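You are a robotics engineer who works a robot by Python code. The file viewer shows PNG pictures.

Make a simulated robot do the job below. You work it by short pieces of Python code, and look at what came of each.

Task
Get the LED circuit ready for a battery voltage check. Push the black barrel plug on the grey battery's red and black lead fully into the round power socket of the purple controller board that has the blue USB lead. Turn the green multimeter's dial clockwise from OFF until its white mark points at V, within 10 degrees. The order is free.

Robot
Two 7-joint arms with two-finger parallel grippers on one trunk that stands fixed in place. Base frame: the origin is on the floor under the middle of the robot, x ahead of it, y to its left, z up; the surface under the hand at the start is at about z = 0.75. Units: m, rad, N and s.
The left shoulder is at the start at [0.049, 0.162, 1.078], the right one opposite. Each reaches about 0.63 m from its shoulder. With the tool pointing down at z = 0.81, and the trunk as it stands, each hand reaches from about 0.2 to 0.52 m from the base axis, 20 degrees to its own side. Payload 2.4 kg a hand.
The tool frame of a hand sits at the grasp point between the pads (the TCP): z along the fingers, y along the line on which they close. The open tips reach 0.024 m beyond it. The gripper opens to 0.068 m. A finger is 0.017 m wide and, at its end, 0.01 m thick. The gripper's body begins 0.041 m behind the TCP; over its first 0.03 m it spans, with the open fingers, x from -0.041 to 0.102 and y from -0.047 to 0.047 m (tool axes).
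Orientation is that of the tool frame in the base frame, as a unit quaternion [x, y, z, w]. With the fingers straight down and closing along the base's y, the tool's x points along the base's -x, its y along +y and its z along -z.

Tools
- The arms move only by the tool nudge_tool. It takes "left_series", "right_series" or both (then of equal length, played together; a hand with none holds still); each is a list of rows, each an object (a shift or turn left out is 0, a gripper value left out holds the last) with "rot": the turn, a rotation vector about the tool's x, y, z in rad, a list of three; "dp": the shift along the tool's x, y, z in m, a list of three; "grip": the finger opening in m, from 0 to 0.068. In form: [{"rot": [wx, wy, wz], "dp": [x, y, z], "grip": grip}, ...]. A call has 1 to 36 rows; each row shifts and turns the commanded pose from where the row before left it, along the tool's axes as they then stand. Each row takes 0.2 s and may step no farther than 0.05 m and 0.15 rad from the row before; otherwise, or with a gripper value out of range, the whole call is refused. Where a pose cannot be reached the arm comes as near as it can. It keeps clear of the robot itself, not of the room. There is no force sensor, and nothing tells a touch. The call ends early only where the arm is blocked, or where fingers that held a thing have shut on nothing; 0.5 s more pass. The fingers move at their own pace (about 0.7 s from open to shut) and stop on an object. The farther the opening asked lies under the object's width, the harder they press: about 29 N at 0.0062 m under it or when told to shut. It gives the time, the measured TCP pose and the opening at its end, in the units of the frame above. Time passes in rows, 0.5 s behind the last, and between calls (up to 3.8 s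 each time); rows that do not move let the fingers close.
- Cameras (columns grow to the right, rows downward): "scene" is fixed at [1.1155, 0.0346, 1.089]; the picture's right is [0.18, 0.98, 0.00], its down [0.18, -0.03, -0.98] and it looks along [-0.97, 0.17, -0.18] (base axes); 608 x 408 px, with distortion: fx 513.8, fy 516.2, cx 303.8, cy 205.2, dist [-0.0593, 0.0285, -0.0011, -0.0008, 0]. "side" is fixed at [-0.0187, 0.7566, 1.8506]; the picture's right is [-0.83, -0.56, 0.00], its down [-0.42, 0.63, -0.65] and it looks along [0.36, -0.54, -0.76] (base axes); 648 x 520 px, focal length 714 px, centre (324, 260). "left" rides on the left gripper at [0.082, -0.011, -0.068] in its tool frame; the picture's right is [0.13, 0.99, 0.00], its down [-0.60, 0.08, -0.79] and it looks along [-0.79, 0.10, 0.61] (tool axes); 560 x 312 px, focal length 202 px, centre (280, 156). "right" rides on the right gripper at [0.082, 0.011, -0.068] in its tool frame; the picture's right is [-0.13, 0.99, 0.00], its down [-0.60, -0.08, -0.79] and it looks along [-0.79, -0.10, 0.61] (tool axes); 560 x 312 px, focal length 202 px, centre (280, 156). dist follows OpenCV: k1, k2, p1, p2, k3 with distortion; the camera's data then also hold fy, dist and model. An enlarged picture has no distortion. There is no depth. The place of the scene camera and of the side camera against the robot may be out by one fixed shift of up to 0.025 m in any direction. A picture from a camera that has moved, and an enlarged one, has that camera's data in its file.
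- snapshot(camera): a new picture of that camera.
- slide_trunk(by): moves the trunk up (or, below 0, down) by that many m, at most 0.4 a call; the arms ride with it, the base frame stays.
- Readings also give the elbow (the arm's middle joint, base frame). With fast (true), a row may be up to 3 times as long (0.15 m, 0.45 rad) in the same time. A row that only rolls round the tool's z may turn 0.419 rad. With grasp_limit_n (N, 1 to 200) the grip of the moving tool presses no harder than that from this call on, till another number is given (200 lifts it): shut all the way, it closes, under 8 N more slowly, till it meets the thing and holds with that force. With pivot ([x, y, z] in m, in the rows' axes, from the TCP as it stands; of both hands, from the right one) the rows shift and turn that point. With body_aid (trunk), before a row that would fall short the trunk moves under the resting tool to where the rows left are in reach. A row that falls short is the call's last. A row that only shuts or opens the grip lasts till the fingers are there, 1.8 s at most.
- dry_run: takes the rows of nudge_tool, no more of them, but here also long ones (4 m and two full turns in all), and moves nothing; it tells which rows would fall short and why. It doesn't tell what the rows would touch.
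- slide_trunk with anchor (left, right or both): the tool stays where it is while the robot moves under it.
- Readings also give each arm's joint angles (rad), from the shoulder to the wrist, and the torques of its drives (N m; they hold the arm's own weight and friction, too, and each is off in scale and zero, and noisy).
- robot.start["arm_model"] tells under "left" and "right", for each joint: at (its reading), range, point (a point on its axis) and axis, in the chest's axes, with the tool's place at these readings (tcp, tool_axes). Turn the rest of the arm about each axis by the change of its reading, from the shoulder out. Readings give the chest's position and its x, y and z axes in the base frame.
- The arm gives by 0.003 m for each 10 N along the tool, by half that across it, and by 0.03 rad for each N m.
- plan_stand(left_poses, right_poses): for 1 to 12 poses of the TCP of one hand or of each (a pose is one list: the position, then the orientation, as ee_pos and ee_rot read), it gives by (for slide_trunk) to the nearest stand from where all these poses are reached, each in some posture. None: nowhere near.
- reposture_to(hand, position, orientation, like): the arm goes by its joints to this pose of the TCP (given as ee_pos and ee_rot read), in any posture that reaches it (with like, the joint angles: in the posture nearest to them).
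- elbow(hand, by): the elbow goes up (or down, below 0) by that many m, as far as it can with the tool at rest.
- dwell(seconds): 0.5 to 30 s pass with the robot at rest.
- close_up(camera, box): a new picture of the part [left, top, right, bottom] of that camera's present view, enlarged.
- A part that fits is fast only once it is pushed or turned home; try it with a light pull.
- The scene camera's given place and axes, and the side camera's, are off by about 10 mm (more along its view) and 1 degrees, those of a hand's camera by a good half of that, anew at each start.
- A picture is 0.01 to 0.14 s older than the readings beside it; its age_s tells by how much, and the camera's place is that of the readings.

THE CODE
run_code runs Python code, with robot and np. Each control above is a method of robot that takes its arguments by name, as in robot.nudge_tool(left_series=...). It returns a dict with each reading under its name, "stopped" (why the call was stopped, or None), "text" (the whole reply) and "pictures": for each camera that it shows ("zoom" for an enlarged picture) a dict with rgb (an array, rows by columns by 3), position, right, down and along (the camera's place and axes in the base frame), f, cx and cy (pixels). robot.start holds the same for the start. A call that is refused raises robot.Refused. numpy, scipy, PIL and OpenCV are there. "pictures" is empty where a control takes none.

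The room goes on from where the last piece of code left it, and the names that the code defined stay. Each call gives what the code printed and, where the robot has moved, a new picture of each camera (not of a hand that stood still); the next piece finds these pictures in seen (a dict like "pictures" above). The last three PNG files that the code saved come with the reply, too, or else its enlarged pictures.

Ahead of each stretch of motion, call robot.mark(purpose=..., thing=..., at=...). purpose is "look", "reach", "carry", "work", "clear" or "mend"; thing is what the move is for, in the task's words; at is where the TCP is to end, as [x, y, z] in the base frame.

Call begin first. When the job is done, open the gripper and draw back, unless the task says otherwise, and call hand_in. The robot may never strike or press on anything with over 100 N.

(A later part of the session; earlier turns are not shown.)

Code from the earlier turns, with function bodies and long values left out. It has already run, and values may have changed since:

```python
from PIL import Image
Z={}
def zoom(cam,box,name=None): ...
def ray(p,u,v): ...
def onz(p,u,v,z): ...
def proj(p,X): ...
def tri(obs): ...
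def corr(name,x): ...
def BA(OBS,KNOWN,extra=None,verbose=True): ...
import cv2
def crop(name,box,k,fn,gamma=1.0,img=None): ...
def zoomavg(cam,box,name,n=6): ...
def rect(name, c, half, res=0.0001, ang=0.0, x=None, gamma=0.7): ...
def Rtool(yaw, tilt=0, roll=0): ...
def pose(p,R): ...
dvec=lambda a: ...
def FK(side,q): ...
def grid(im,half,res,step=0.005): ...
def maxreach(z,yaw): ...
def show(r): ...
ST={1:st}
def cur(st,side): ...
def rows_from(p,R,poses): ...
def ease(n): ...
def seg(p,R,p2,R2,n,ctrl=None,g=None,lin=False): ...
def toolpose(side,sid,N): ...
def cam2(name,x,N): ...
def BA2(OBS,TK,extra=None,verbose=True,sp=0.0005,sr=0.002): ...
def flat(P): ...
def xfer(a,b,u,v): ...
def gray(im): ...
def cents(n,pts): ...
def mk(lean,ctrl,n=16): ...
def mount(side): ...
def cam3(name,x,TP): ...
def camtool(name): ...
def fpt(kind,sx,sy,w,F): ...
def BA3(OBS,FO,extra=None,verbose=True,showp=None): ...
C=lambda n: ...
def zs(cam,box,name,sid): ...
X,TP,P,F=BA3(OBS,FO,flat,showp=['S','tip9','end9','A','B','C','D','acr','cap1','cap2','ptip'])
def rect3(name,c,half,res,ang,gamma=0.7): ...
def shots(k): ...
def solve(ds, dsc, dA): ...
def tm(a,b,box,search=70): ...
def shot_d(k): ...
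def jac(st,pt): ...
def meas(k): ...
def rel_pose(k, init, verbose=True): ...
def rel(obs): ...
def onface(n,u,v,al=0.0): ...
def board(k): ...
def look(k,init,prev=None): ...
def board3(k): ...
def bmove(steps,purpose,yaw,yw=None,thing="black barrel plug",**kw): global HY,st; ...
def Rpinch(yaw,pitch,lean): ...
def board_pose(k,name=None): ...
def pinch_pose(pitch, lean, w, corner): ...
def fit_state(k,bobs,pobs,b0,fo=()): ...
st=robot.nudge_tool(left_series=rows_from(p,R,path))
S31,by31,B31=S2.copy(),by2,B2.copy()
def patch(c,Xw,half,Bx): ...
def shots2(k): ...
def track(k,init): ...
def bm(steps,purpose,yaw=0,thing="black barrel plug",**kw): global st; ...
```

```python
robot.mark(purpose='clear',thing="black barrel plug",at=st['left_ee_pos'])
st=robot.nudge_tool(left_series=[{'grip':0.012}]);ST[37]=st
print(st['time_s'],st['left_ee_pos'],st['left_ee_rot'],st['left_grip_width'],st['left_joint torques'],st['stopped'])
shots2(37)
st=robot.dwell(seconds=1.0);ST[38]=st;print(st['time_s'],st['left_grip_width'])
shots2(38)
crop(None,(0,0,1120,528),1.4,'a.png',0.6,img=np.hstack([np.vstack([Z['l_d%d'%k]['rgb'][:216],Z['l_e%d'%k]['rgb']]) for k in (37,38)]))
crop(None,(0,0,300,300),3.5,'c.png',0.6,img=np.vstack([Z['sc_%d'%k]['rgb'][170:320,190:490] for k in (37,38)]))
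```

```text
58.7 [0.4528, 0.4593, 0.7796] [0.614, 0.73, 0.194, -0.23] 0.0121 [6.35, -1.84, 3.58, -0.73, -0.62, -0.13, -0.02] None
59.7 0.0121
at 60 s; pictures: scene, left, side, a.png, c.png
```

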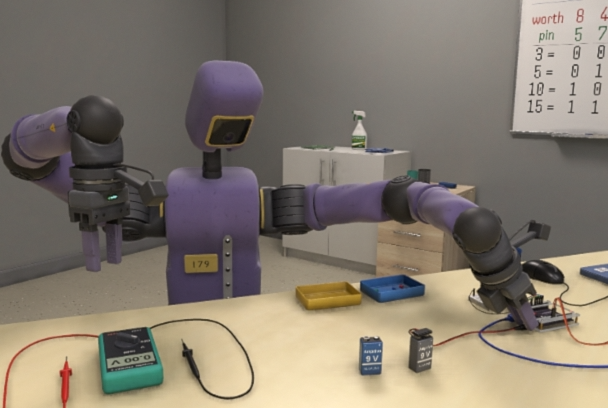

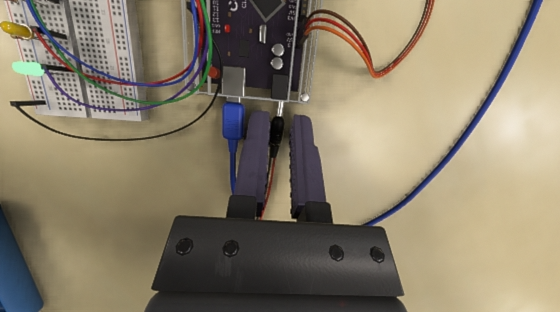

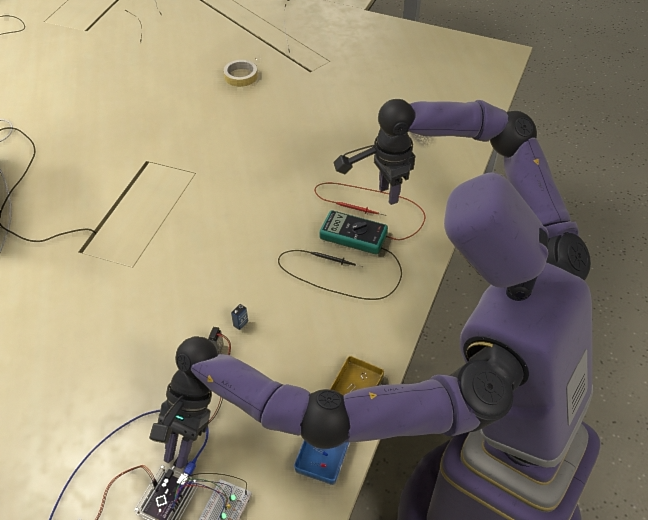

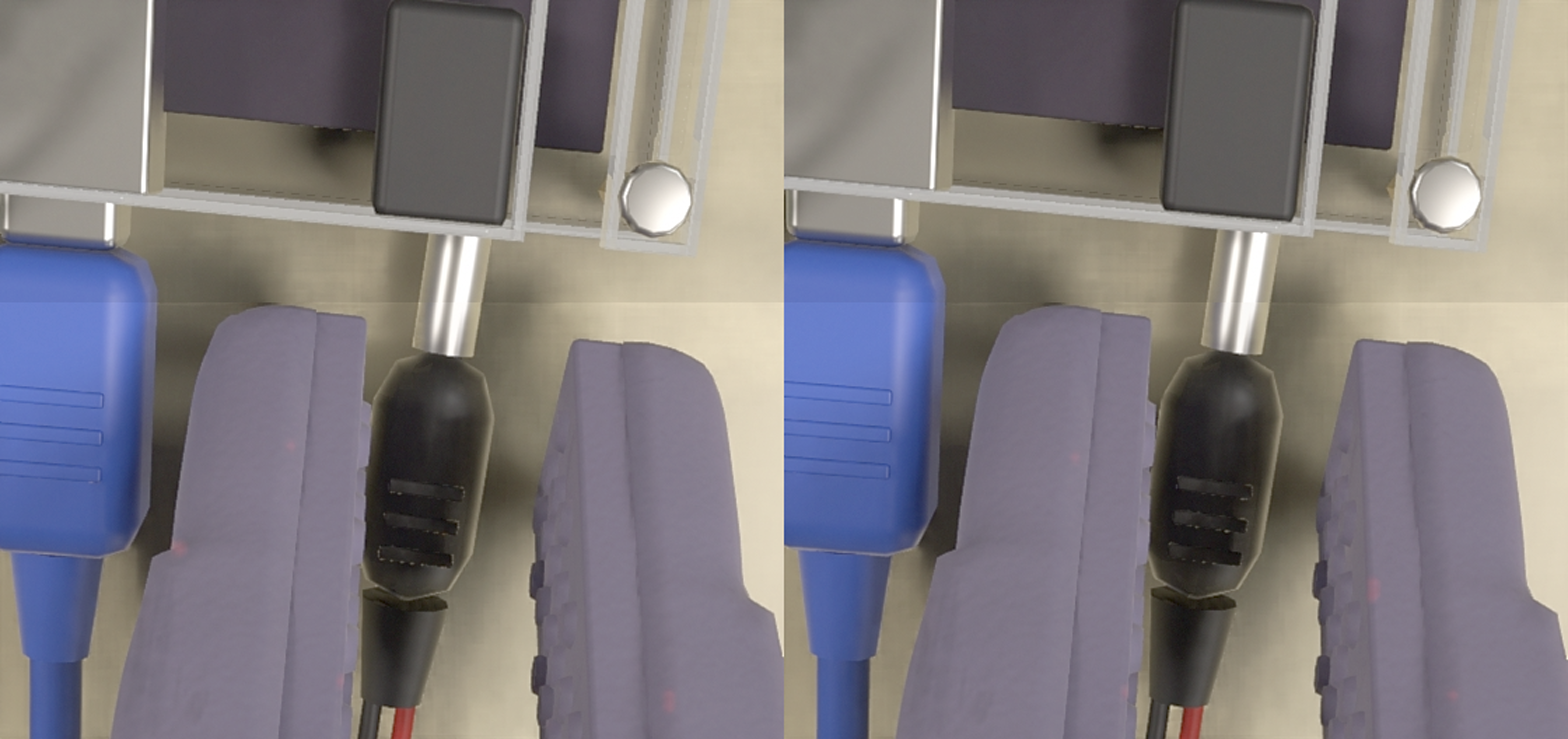

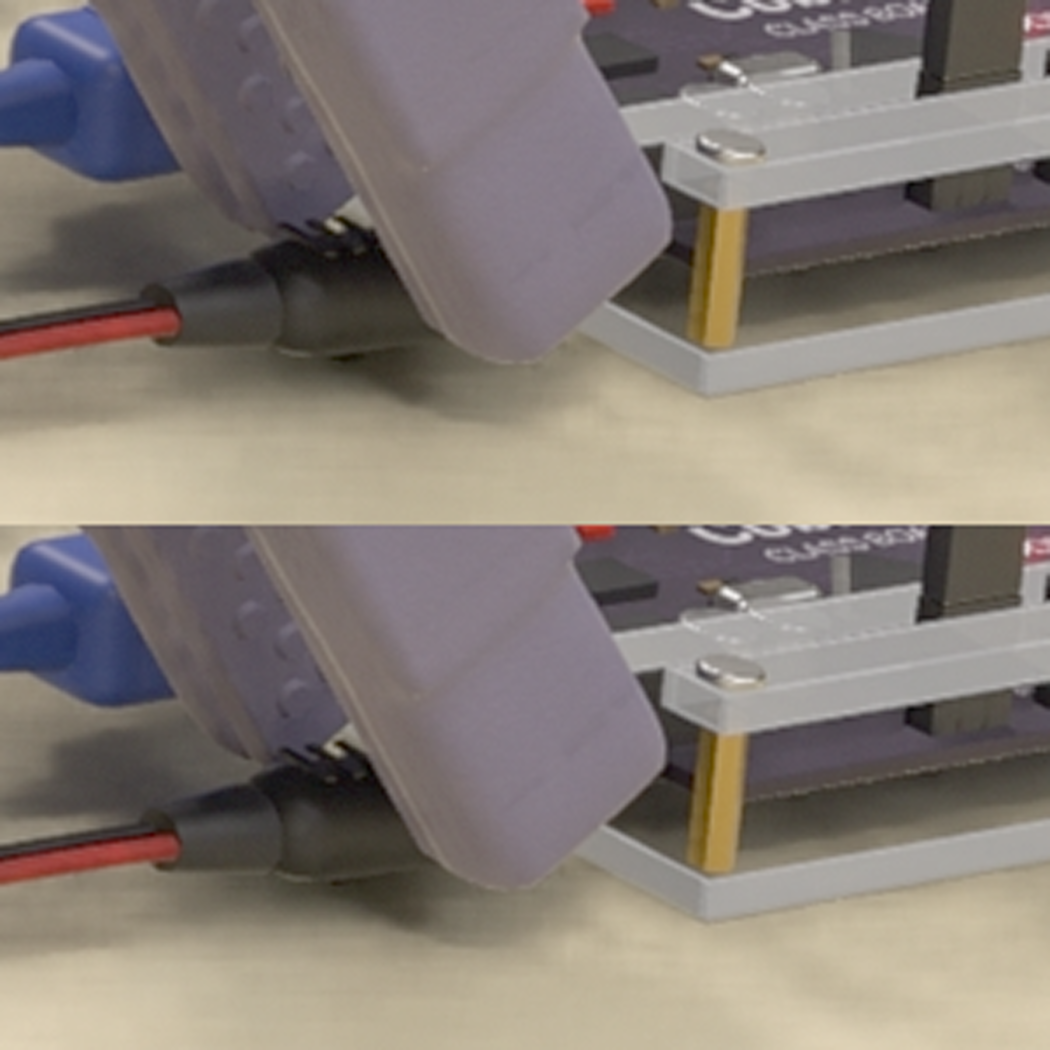

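```python
crop(None,(0,0,560,528),2,'a.png',0.6,img=np.vstack([Z['l_d38']['rgb'][:216],Z['l_e38']['rgb']]))
crop('s_38',(210,110,450,350),5,'b.png',0.7);crop('sc_38',(200,190,440,310),6,'c.png',0.6)
```

```text
at 60 s; pictures: a.png, b.png, c.png
```

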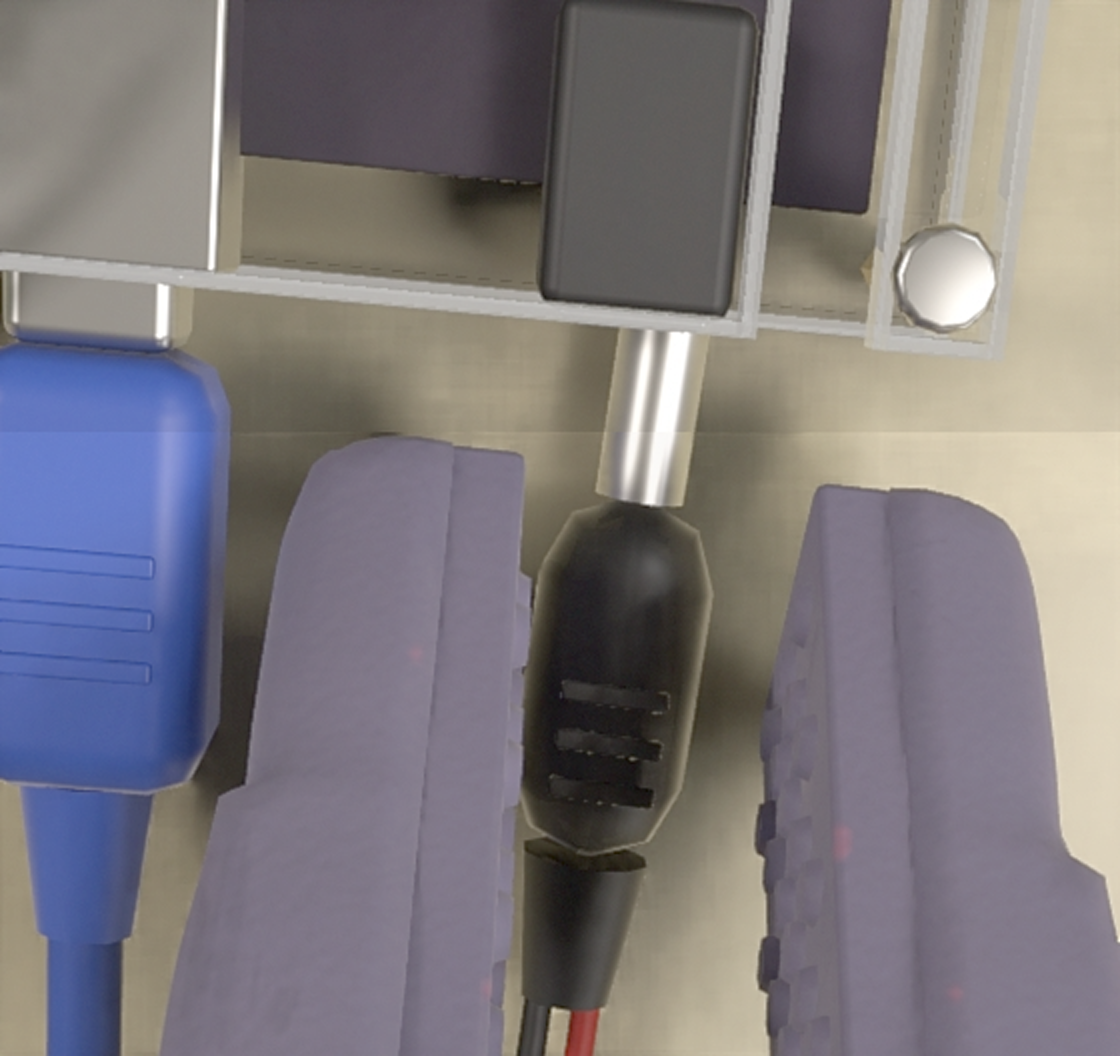

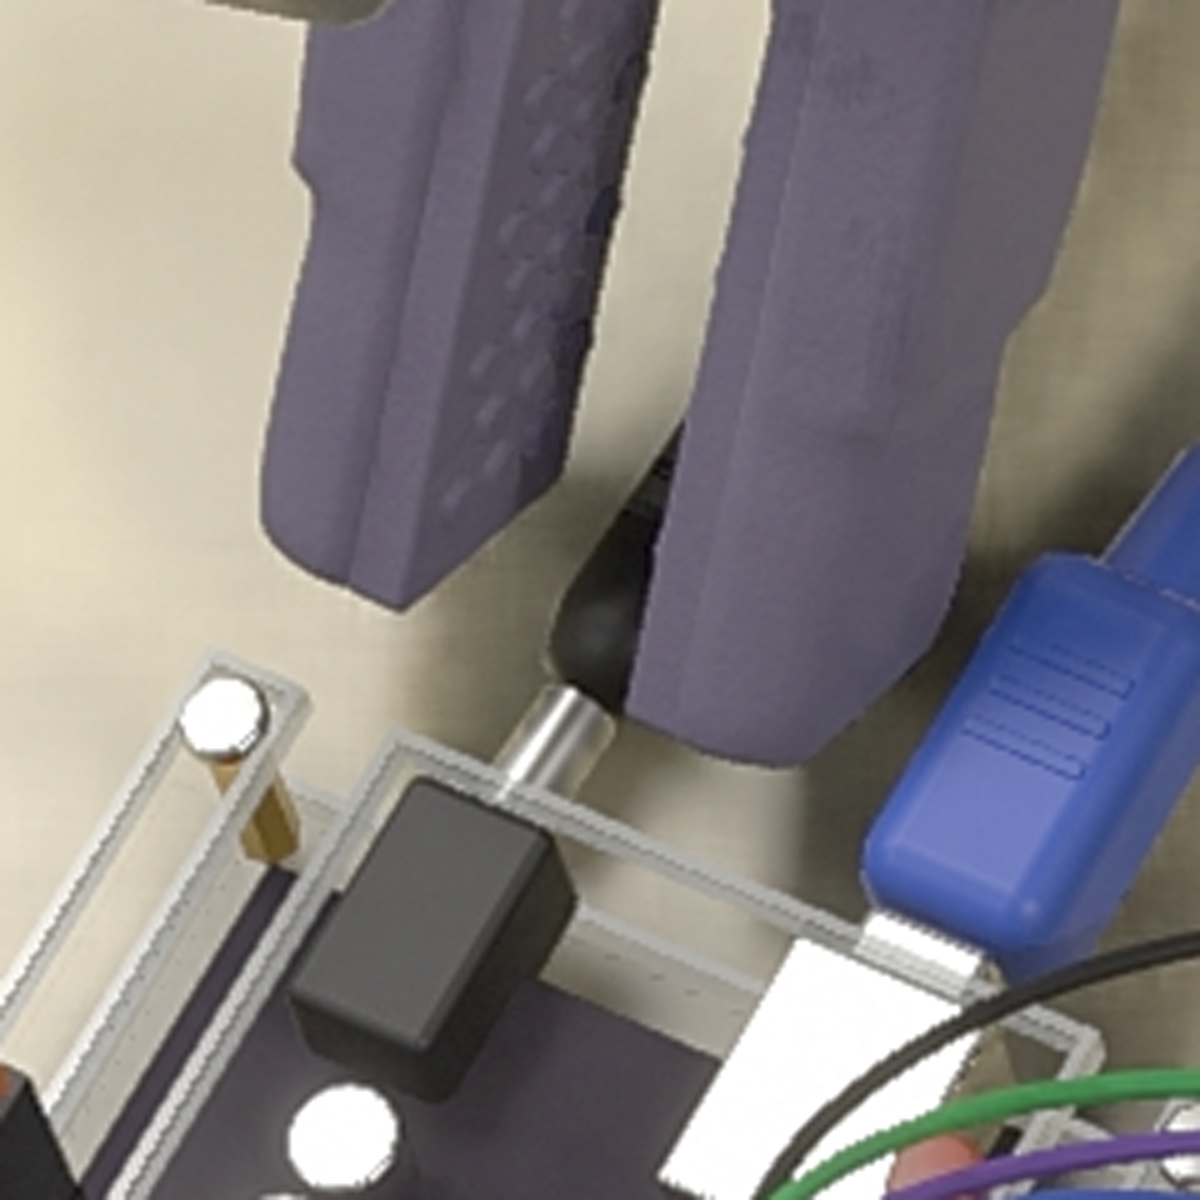

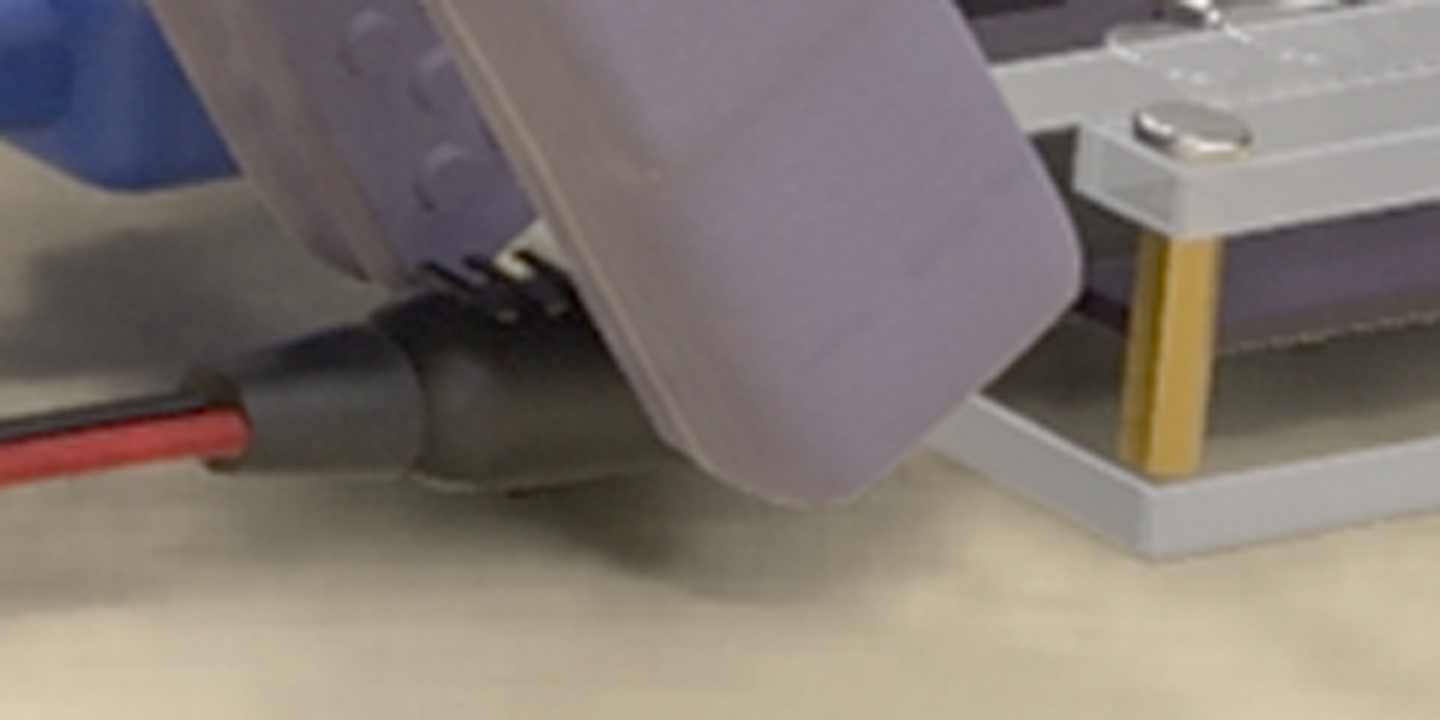

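```python
import inspect
r38=fit_state(38,[('A','s_38',254.0,252.8),('cap1','s_38',278.0,336.8),('acr','s_38',288.4,255.4),('A','l_d38',473.8,139.3),('acr','l_d38',377.3,168.3),('A','sc_38',398.4,210.1)],
 {'root':[('s_38',326,250),('l_d38',320.0,249.8)],'end':[('l_e38',281.5,286.0),('sc_38',235.1,259.2)]},(S31,by31),fo=[('s_38',290.0,232.2,1,1),('s_38',321.2,206.4,-1,1),('s_38',334.6,252.8,1,-1)])
a=robot.snapshot(camera='side')['pictures']['side']['rgb'];Image.fromarray(cv2.resize(a,None,fx=2,fy=2,interpolation=cv2.INTER_CUBIC)).save('a.png')
a=robot.snapshot(camera='scene')['pictures']['scene']['rgb'];Image.fromarray(cv2.resize(a,None,fx=2,fy=2,interpolation=cv2.INTER_CUBIC)).save('b.png')
a=robot.snapshot(camera='left')['pictures']['left']['rgb'];Image.fromarray(cv2.resize(a,None,fx=2,fy=2,interpolation=cv2.INTER_CUBIC)).save('c.png')
```

```text
cost 7.1 socket [0.4468 0.486  0.7599] [-10.92   6.36   0.  ] turned -1.54 tcp [0.4538 0.4602 0.7795] {'root': array([ 1.7108, -8.934 , -4.2801]), 'end': array([  0.3533, -36.1933,  -4.8292])}
at 60 s; pictures: a.png, b.png, c.png
```

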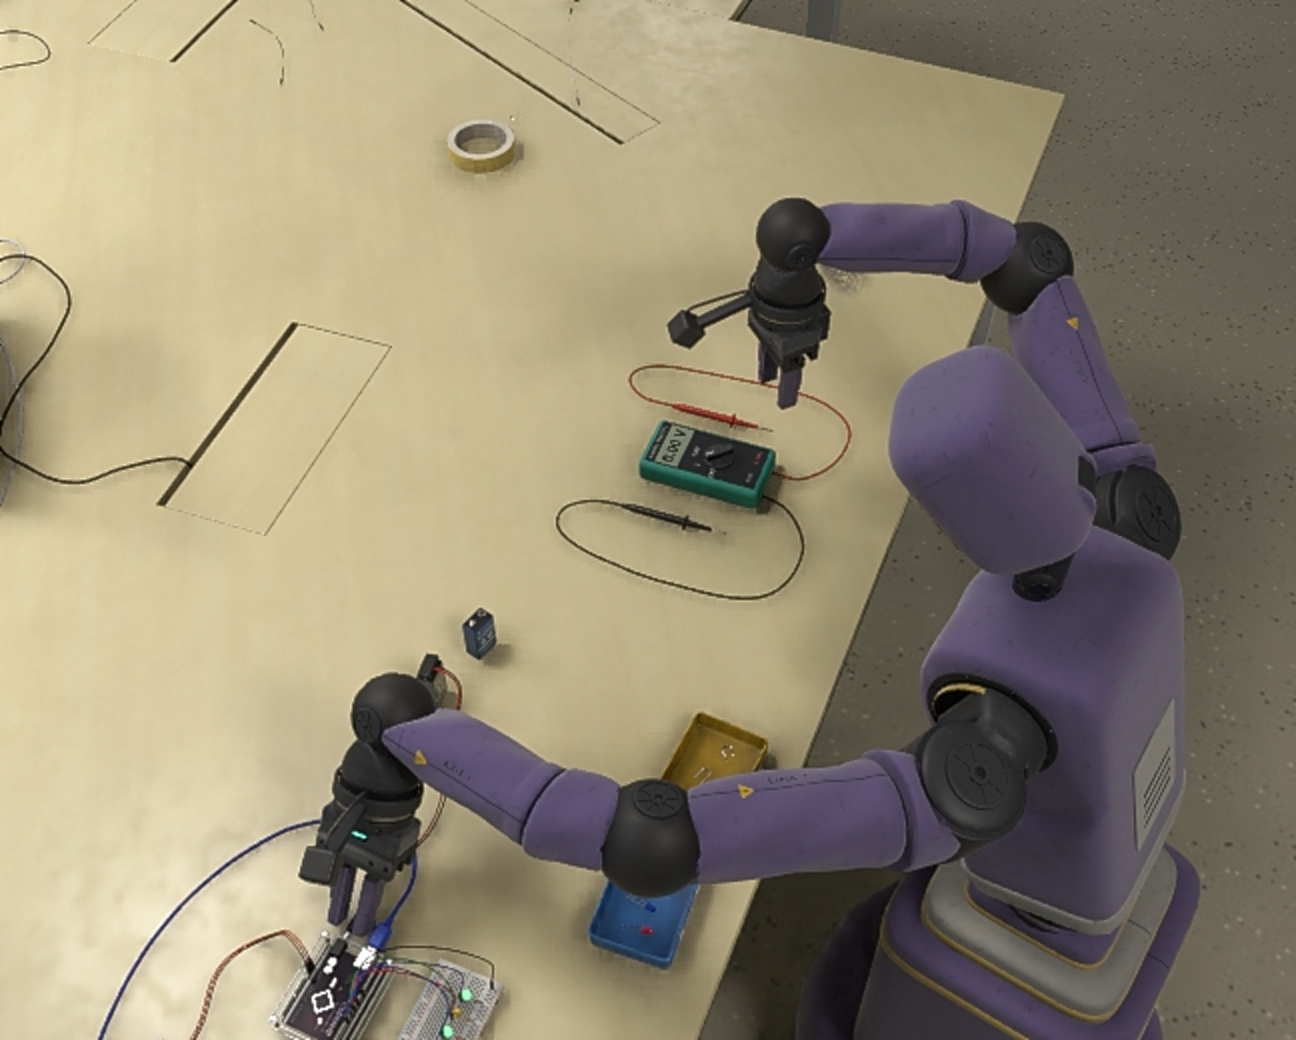

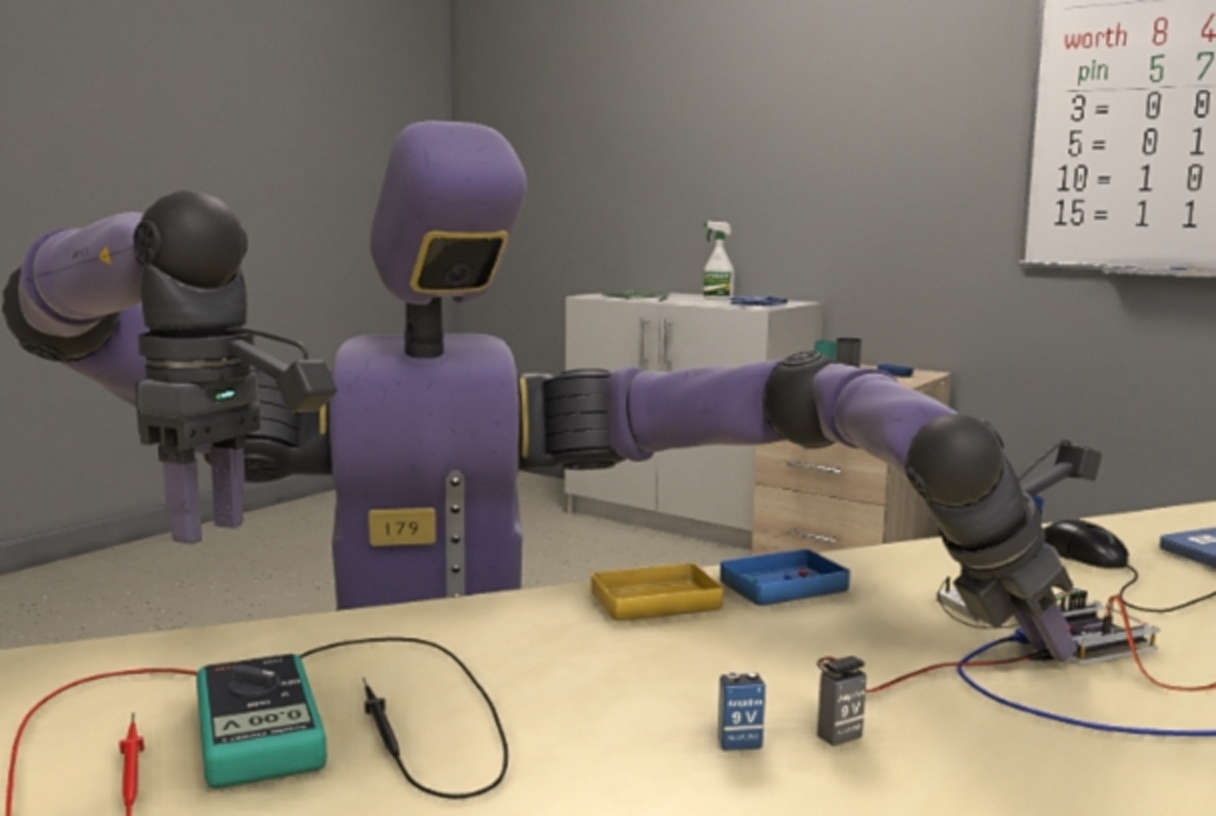

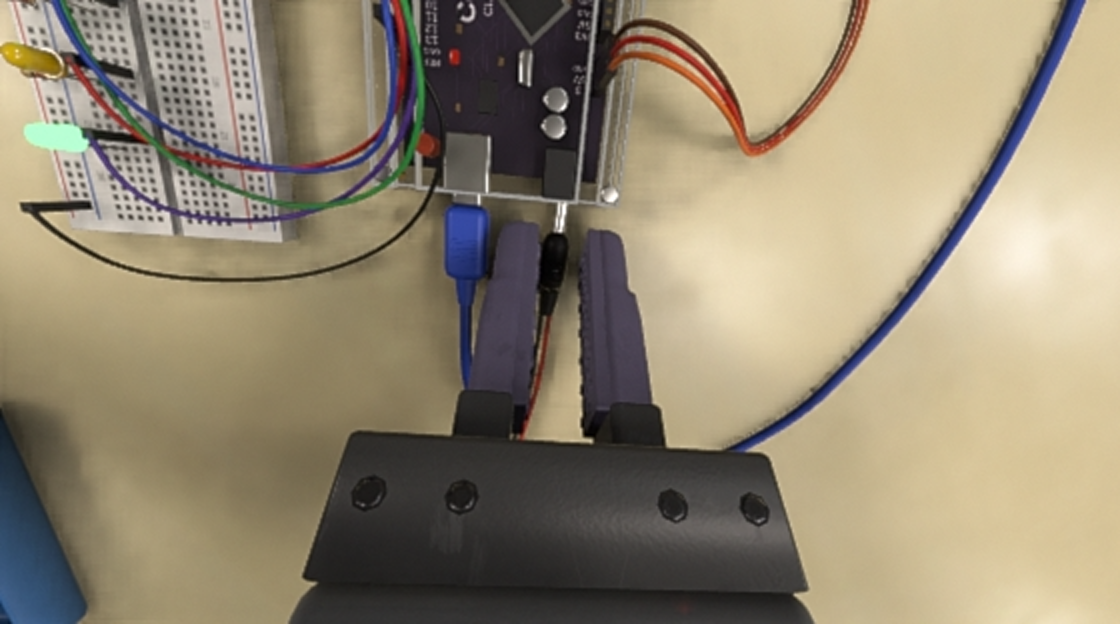

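```python
S38,by38,B38,(p38,R38),pts38=r38
def inb(Xw,Sx,Bx): return (Bx@(Xw-Sx)*1000).round(2)
for sx in (-1,1):
    for sy in (-1,1): print(sx,sy,inb(p38+R38@fpt('c',sx,sy,0.0121,F),S38,B38))
print('tool axes in board',B38@R38)
crop('sc_38',(150,120,500,330),3.5,'c.png',0.6)
crop('s_38',(220,130,400,300),6,'b.png',0.7)
crop(None,(0,0,560,528),1.8,'a.png',0.6,img=np.vstack([Z['l_d38']['rgb'][:216],Z['l_e38']['rgb']]))
```

```text
-1 -1 [ -4.45 -19.42  -4.47]
-1 1 [  9.36 -19.47  -4.46]
1 -1 [-4.41 -6.35  4.75]
1 1 [ 9.4  -6.41  4.76]
tool axes in board [[ 0.0027  1.      0.003 ]
 [ 0.817  -0.004   0.5766]
 [ 0.5766  0.0008 -0.817 ]]
at 60 s; pictures: c.png, b.png, a.png
```

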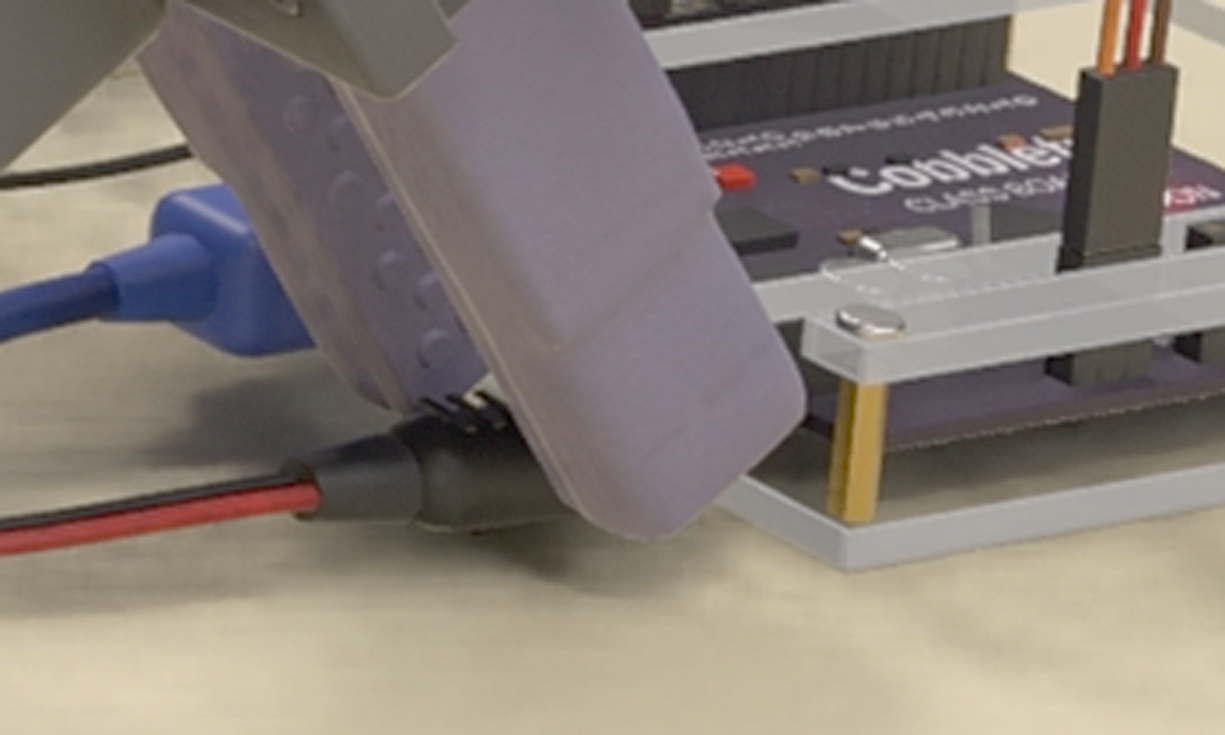

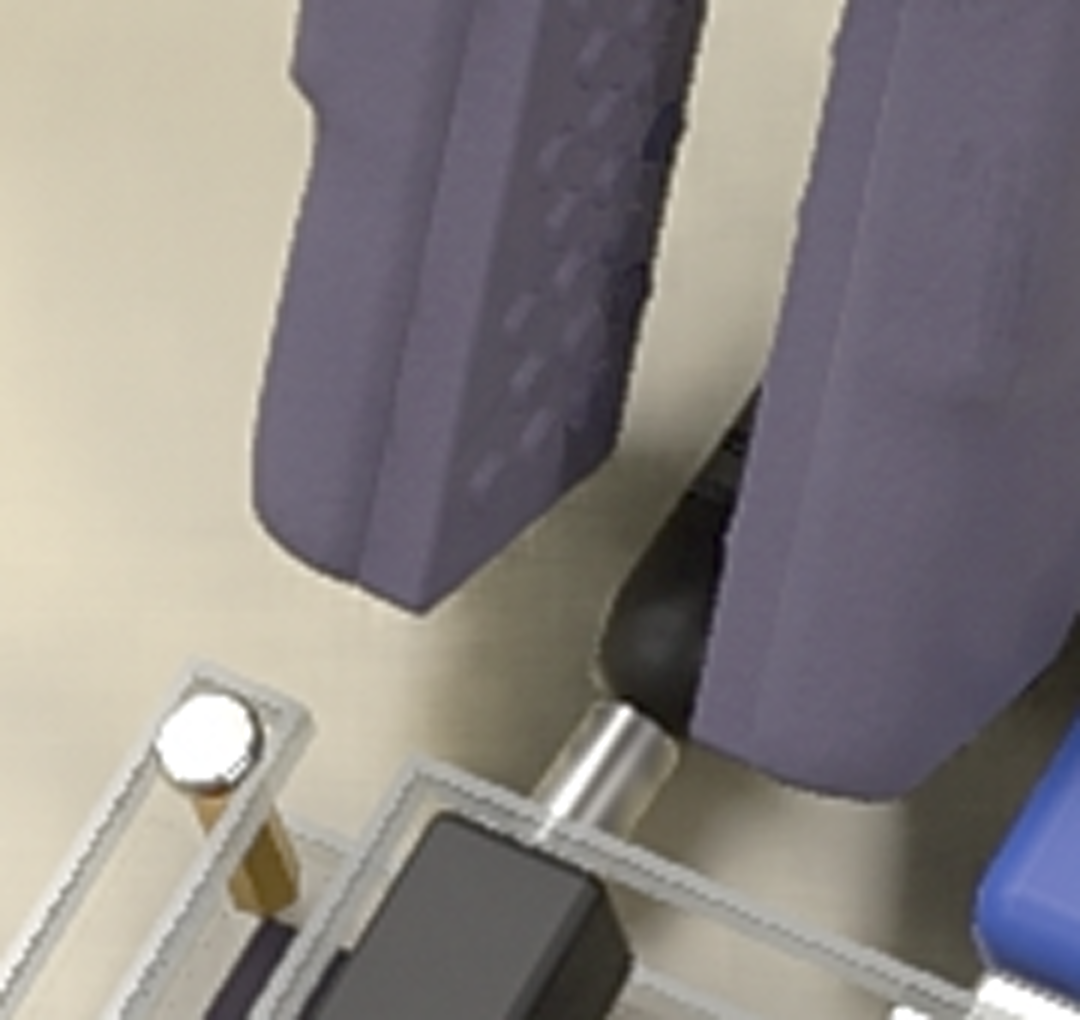

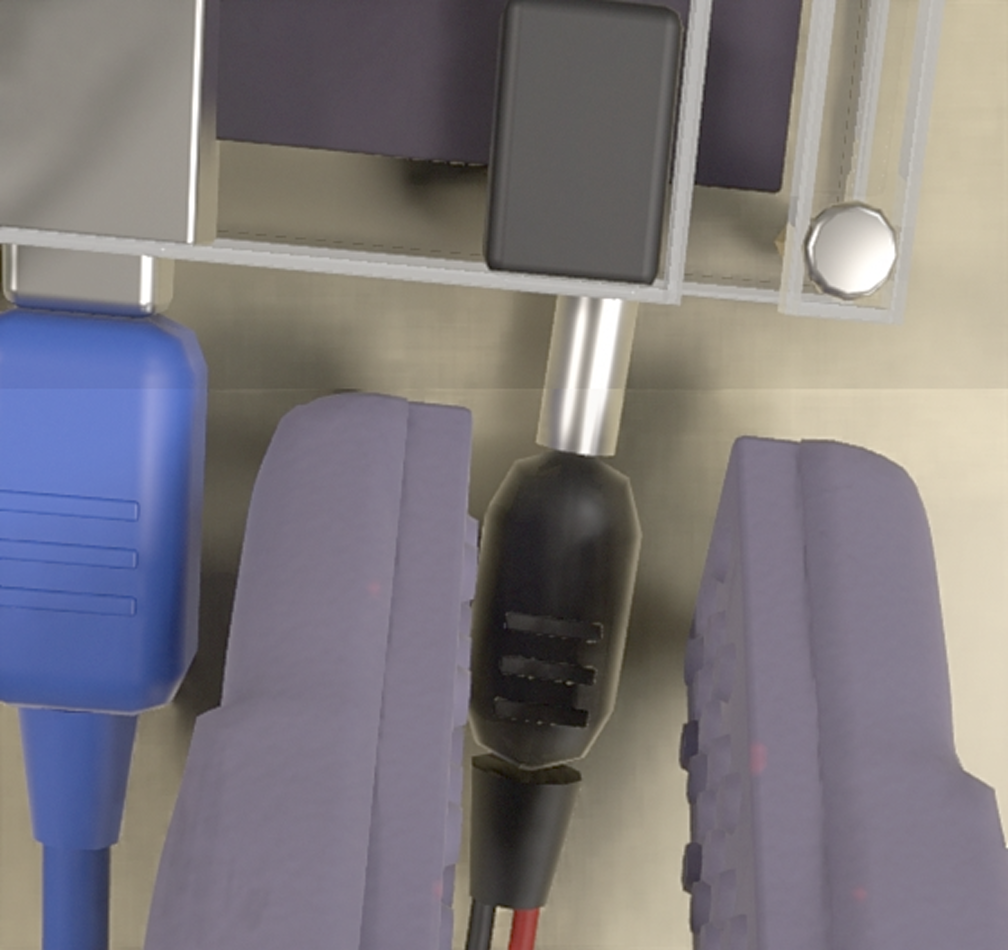

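```python
bm([[-1.3,2.6,0]],'mend')
ST[39]=st;shots2(39)
crop('s_39',(220,130,400,300),6,'b.png',0.7)
```

```text
[0.4521, 0.4617, 0.779] [0.613, 0.73, 0.194, -0.231] 0.0121 [5.61, -2.87, 4.01, -1.11, -0.53, -0.06, -0.07] None
at 60 s; pictures: scene, side, a.png, c.png, b.png
```

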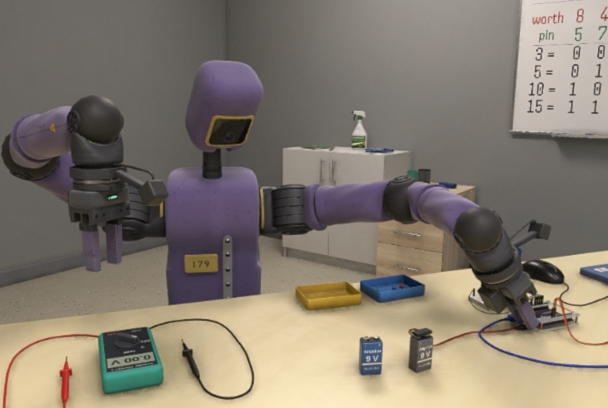

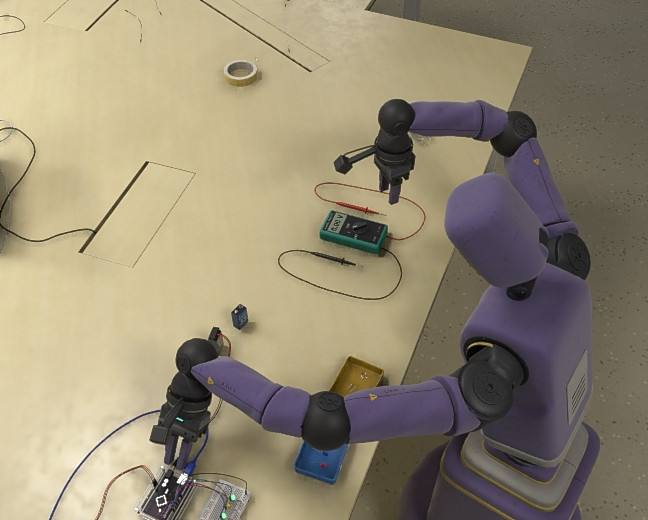

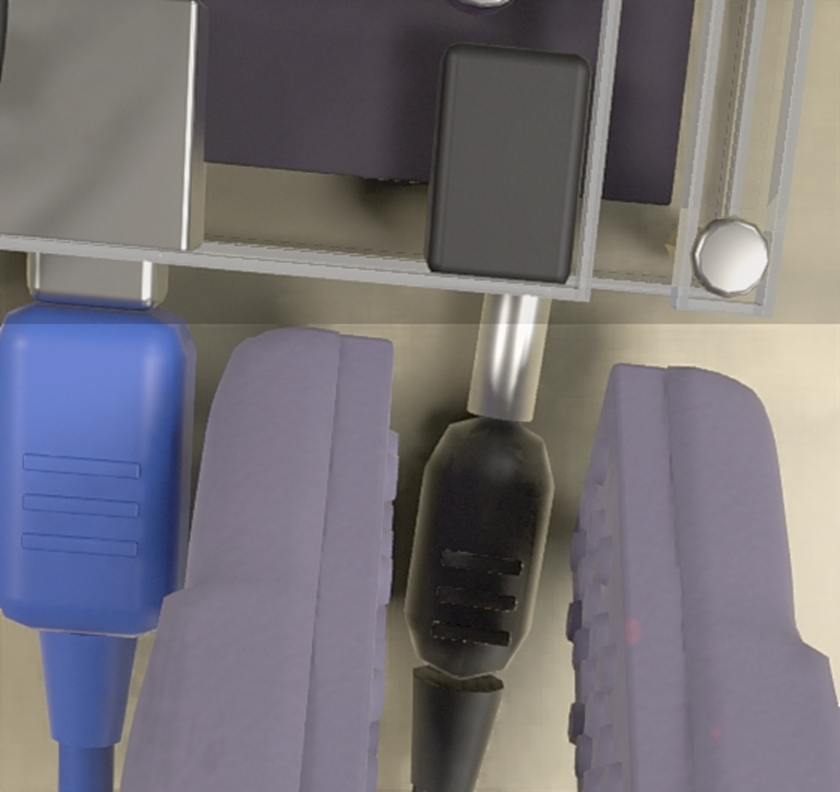

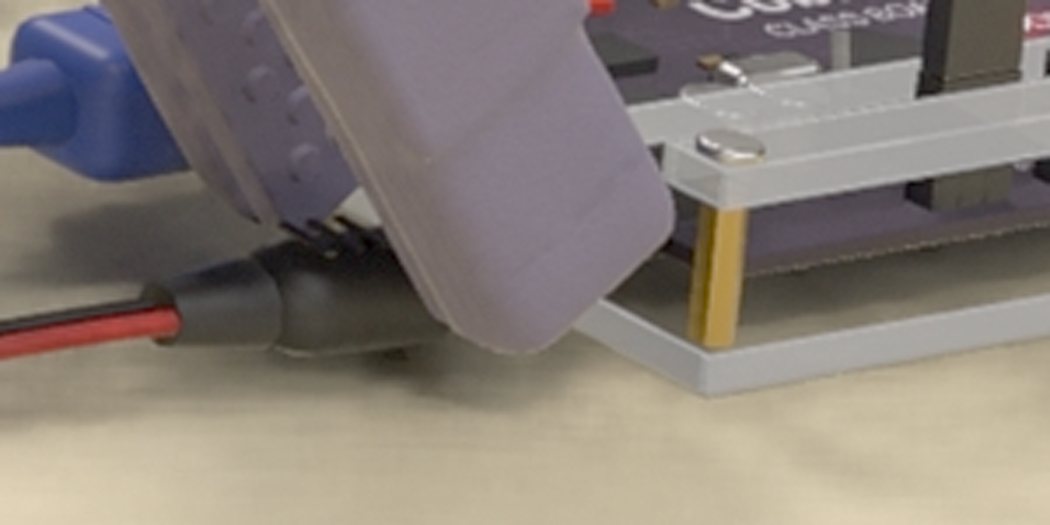

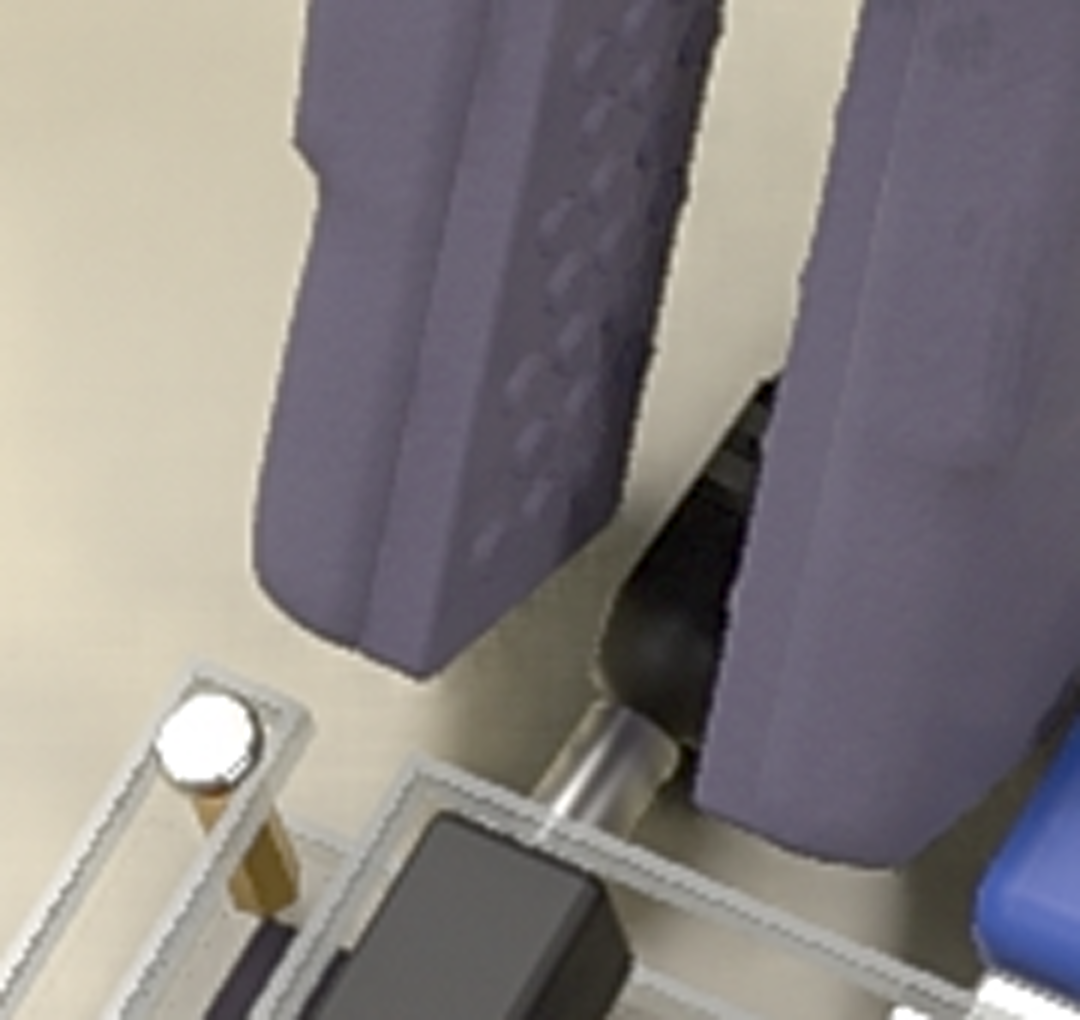

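```python
p,_=cur(st,'left');robot.mark(purpose='mend',thing='black barrel plug',at=p.tolist())
st=robot.nudge_tool(left_series=[{'grip':0.0}],grasp_limit_n=200)
print(st['left_ee_pos'],st['left_ee_rot'],st['left_grip_width'],st['left_joint torques'],st['stopped'])
ST[40]=st;shots2(40)
crop('s_40',(220,130,400,300),6,'b.png',0.7)
```

```text
[0.4523, 0.4626, 0.7805] [0.614, 0.73, 0.194, -0.231] 0.0079 [5.64, -2.69, 3.67, -1.12, -0.51, -0.12, -0.06] None
at 61 s; pictures: scene, left, side, a.png, c.png, b.png
```

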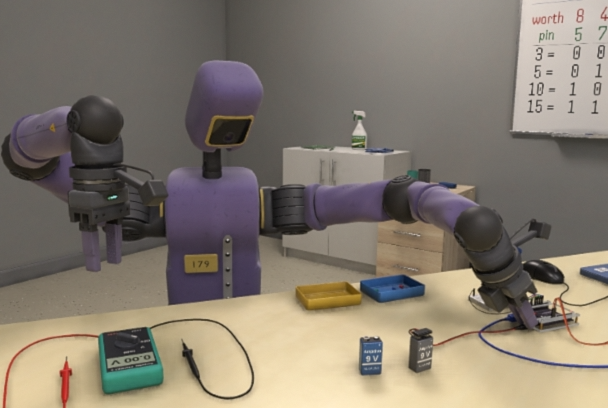

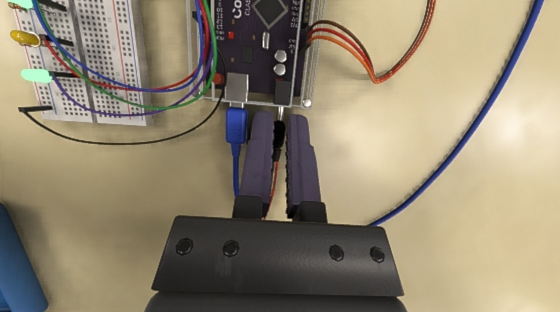

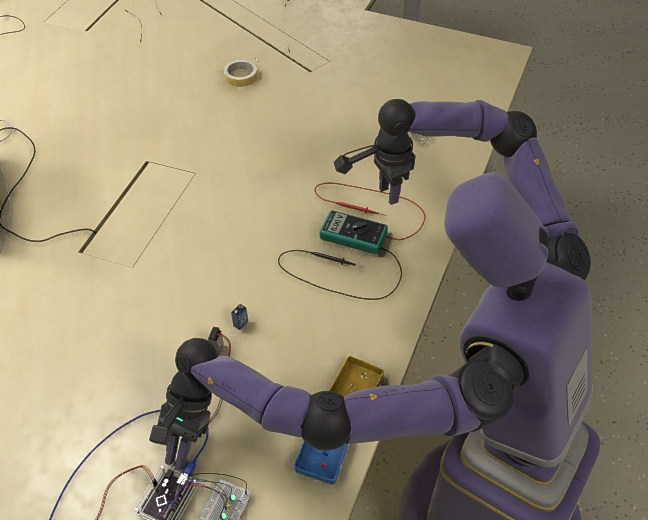

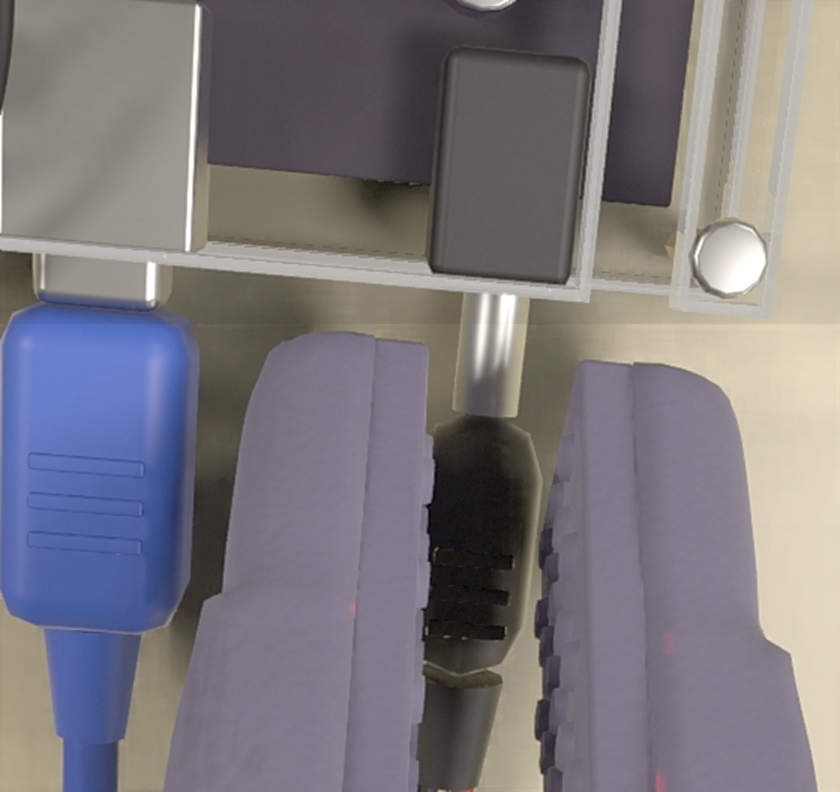

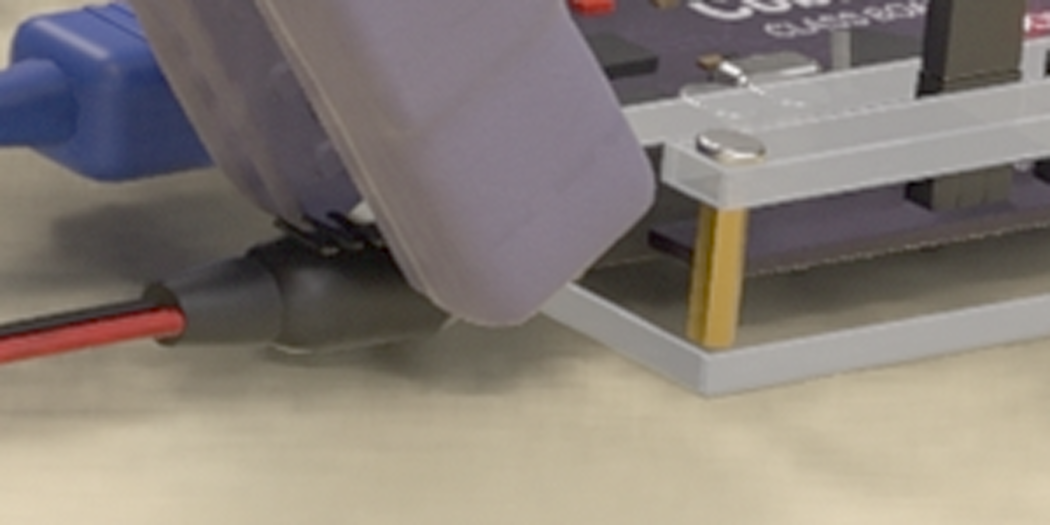

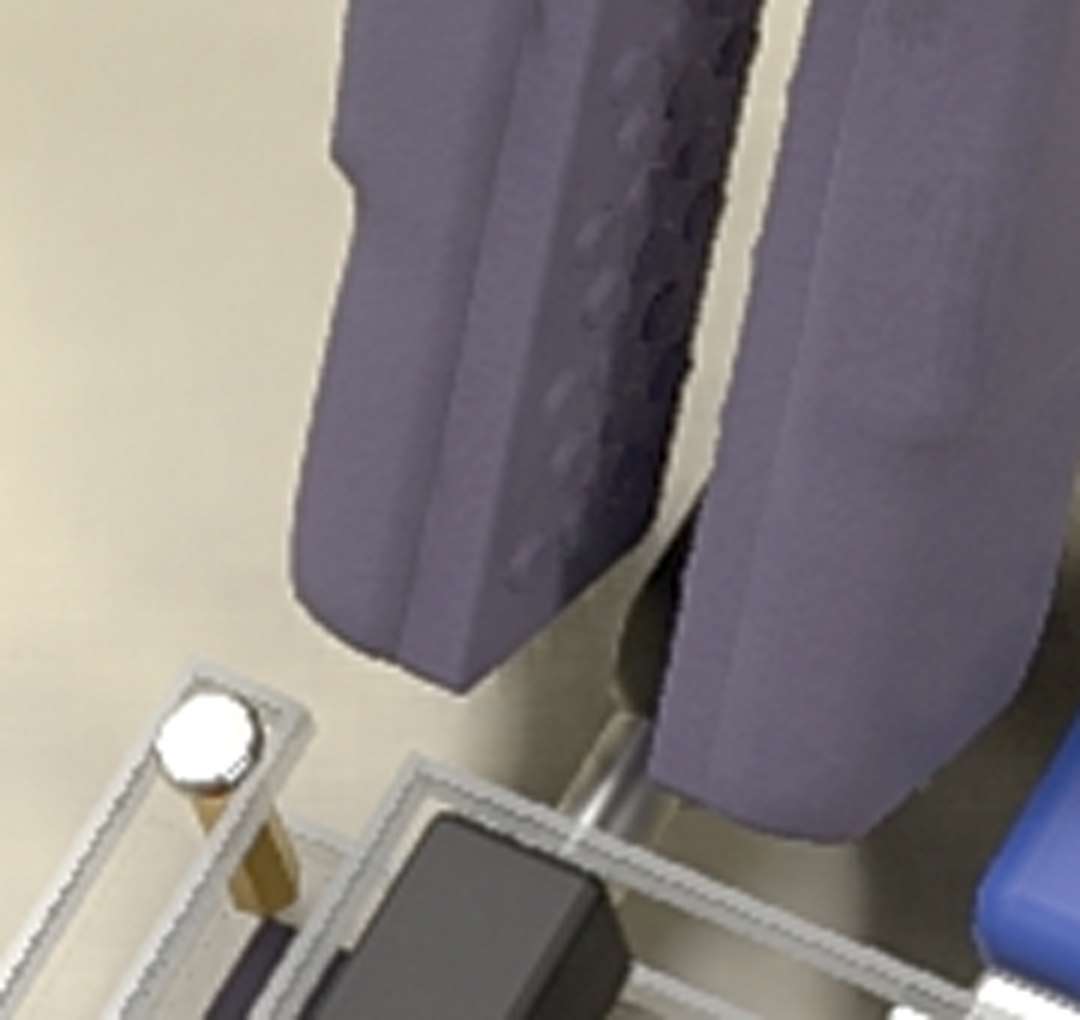

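```python
crop('l_e40',(200,20,420,312),4,'a.png',0.6)
```

```text
at 61 s; pictures: a.png
```

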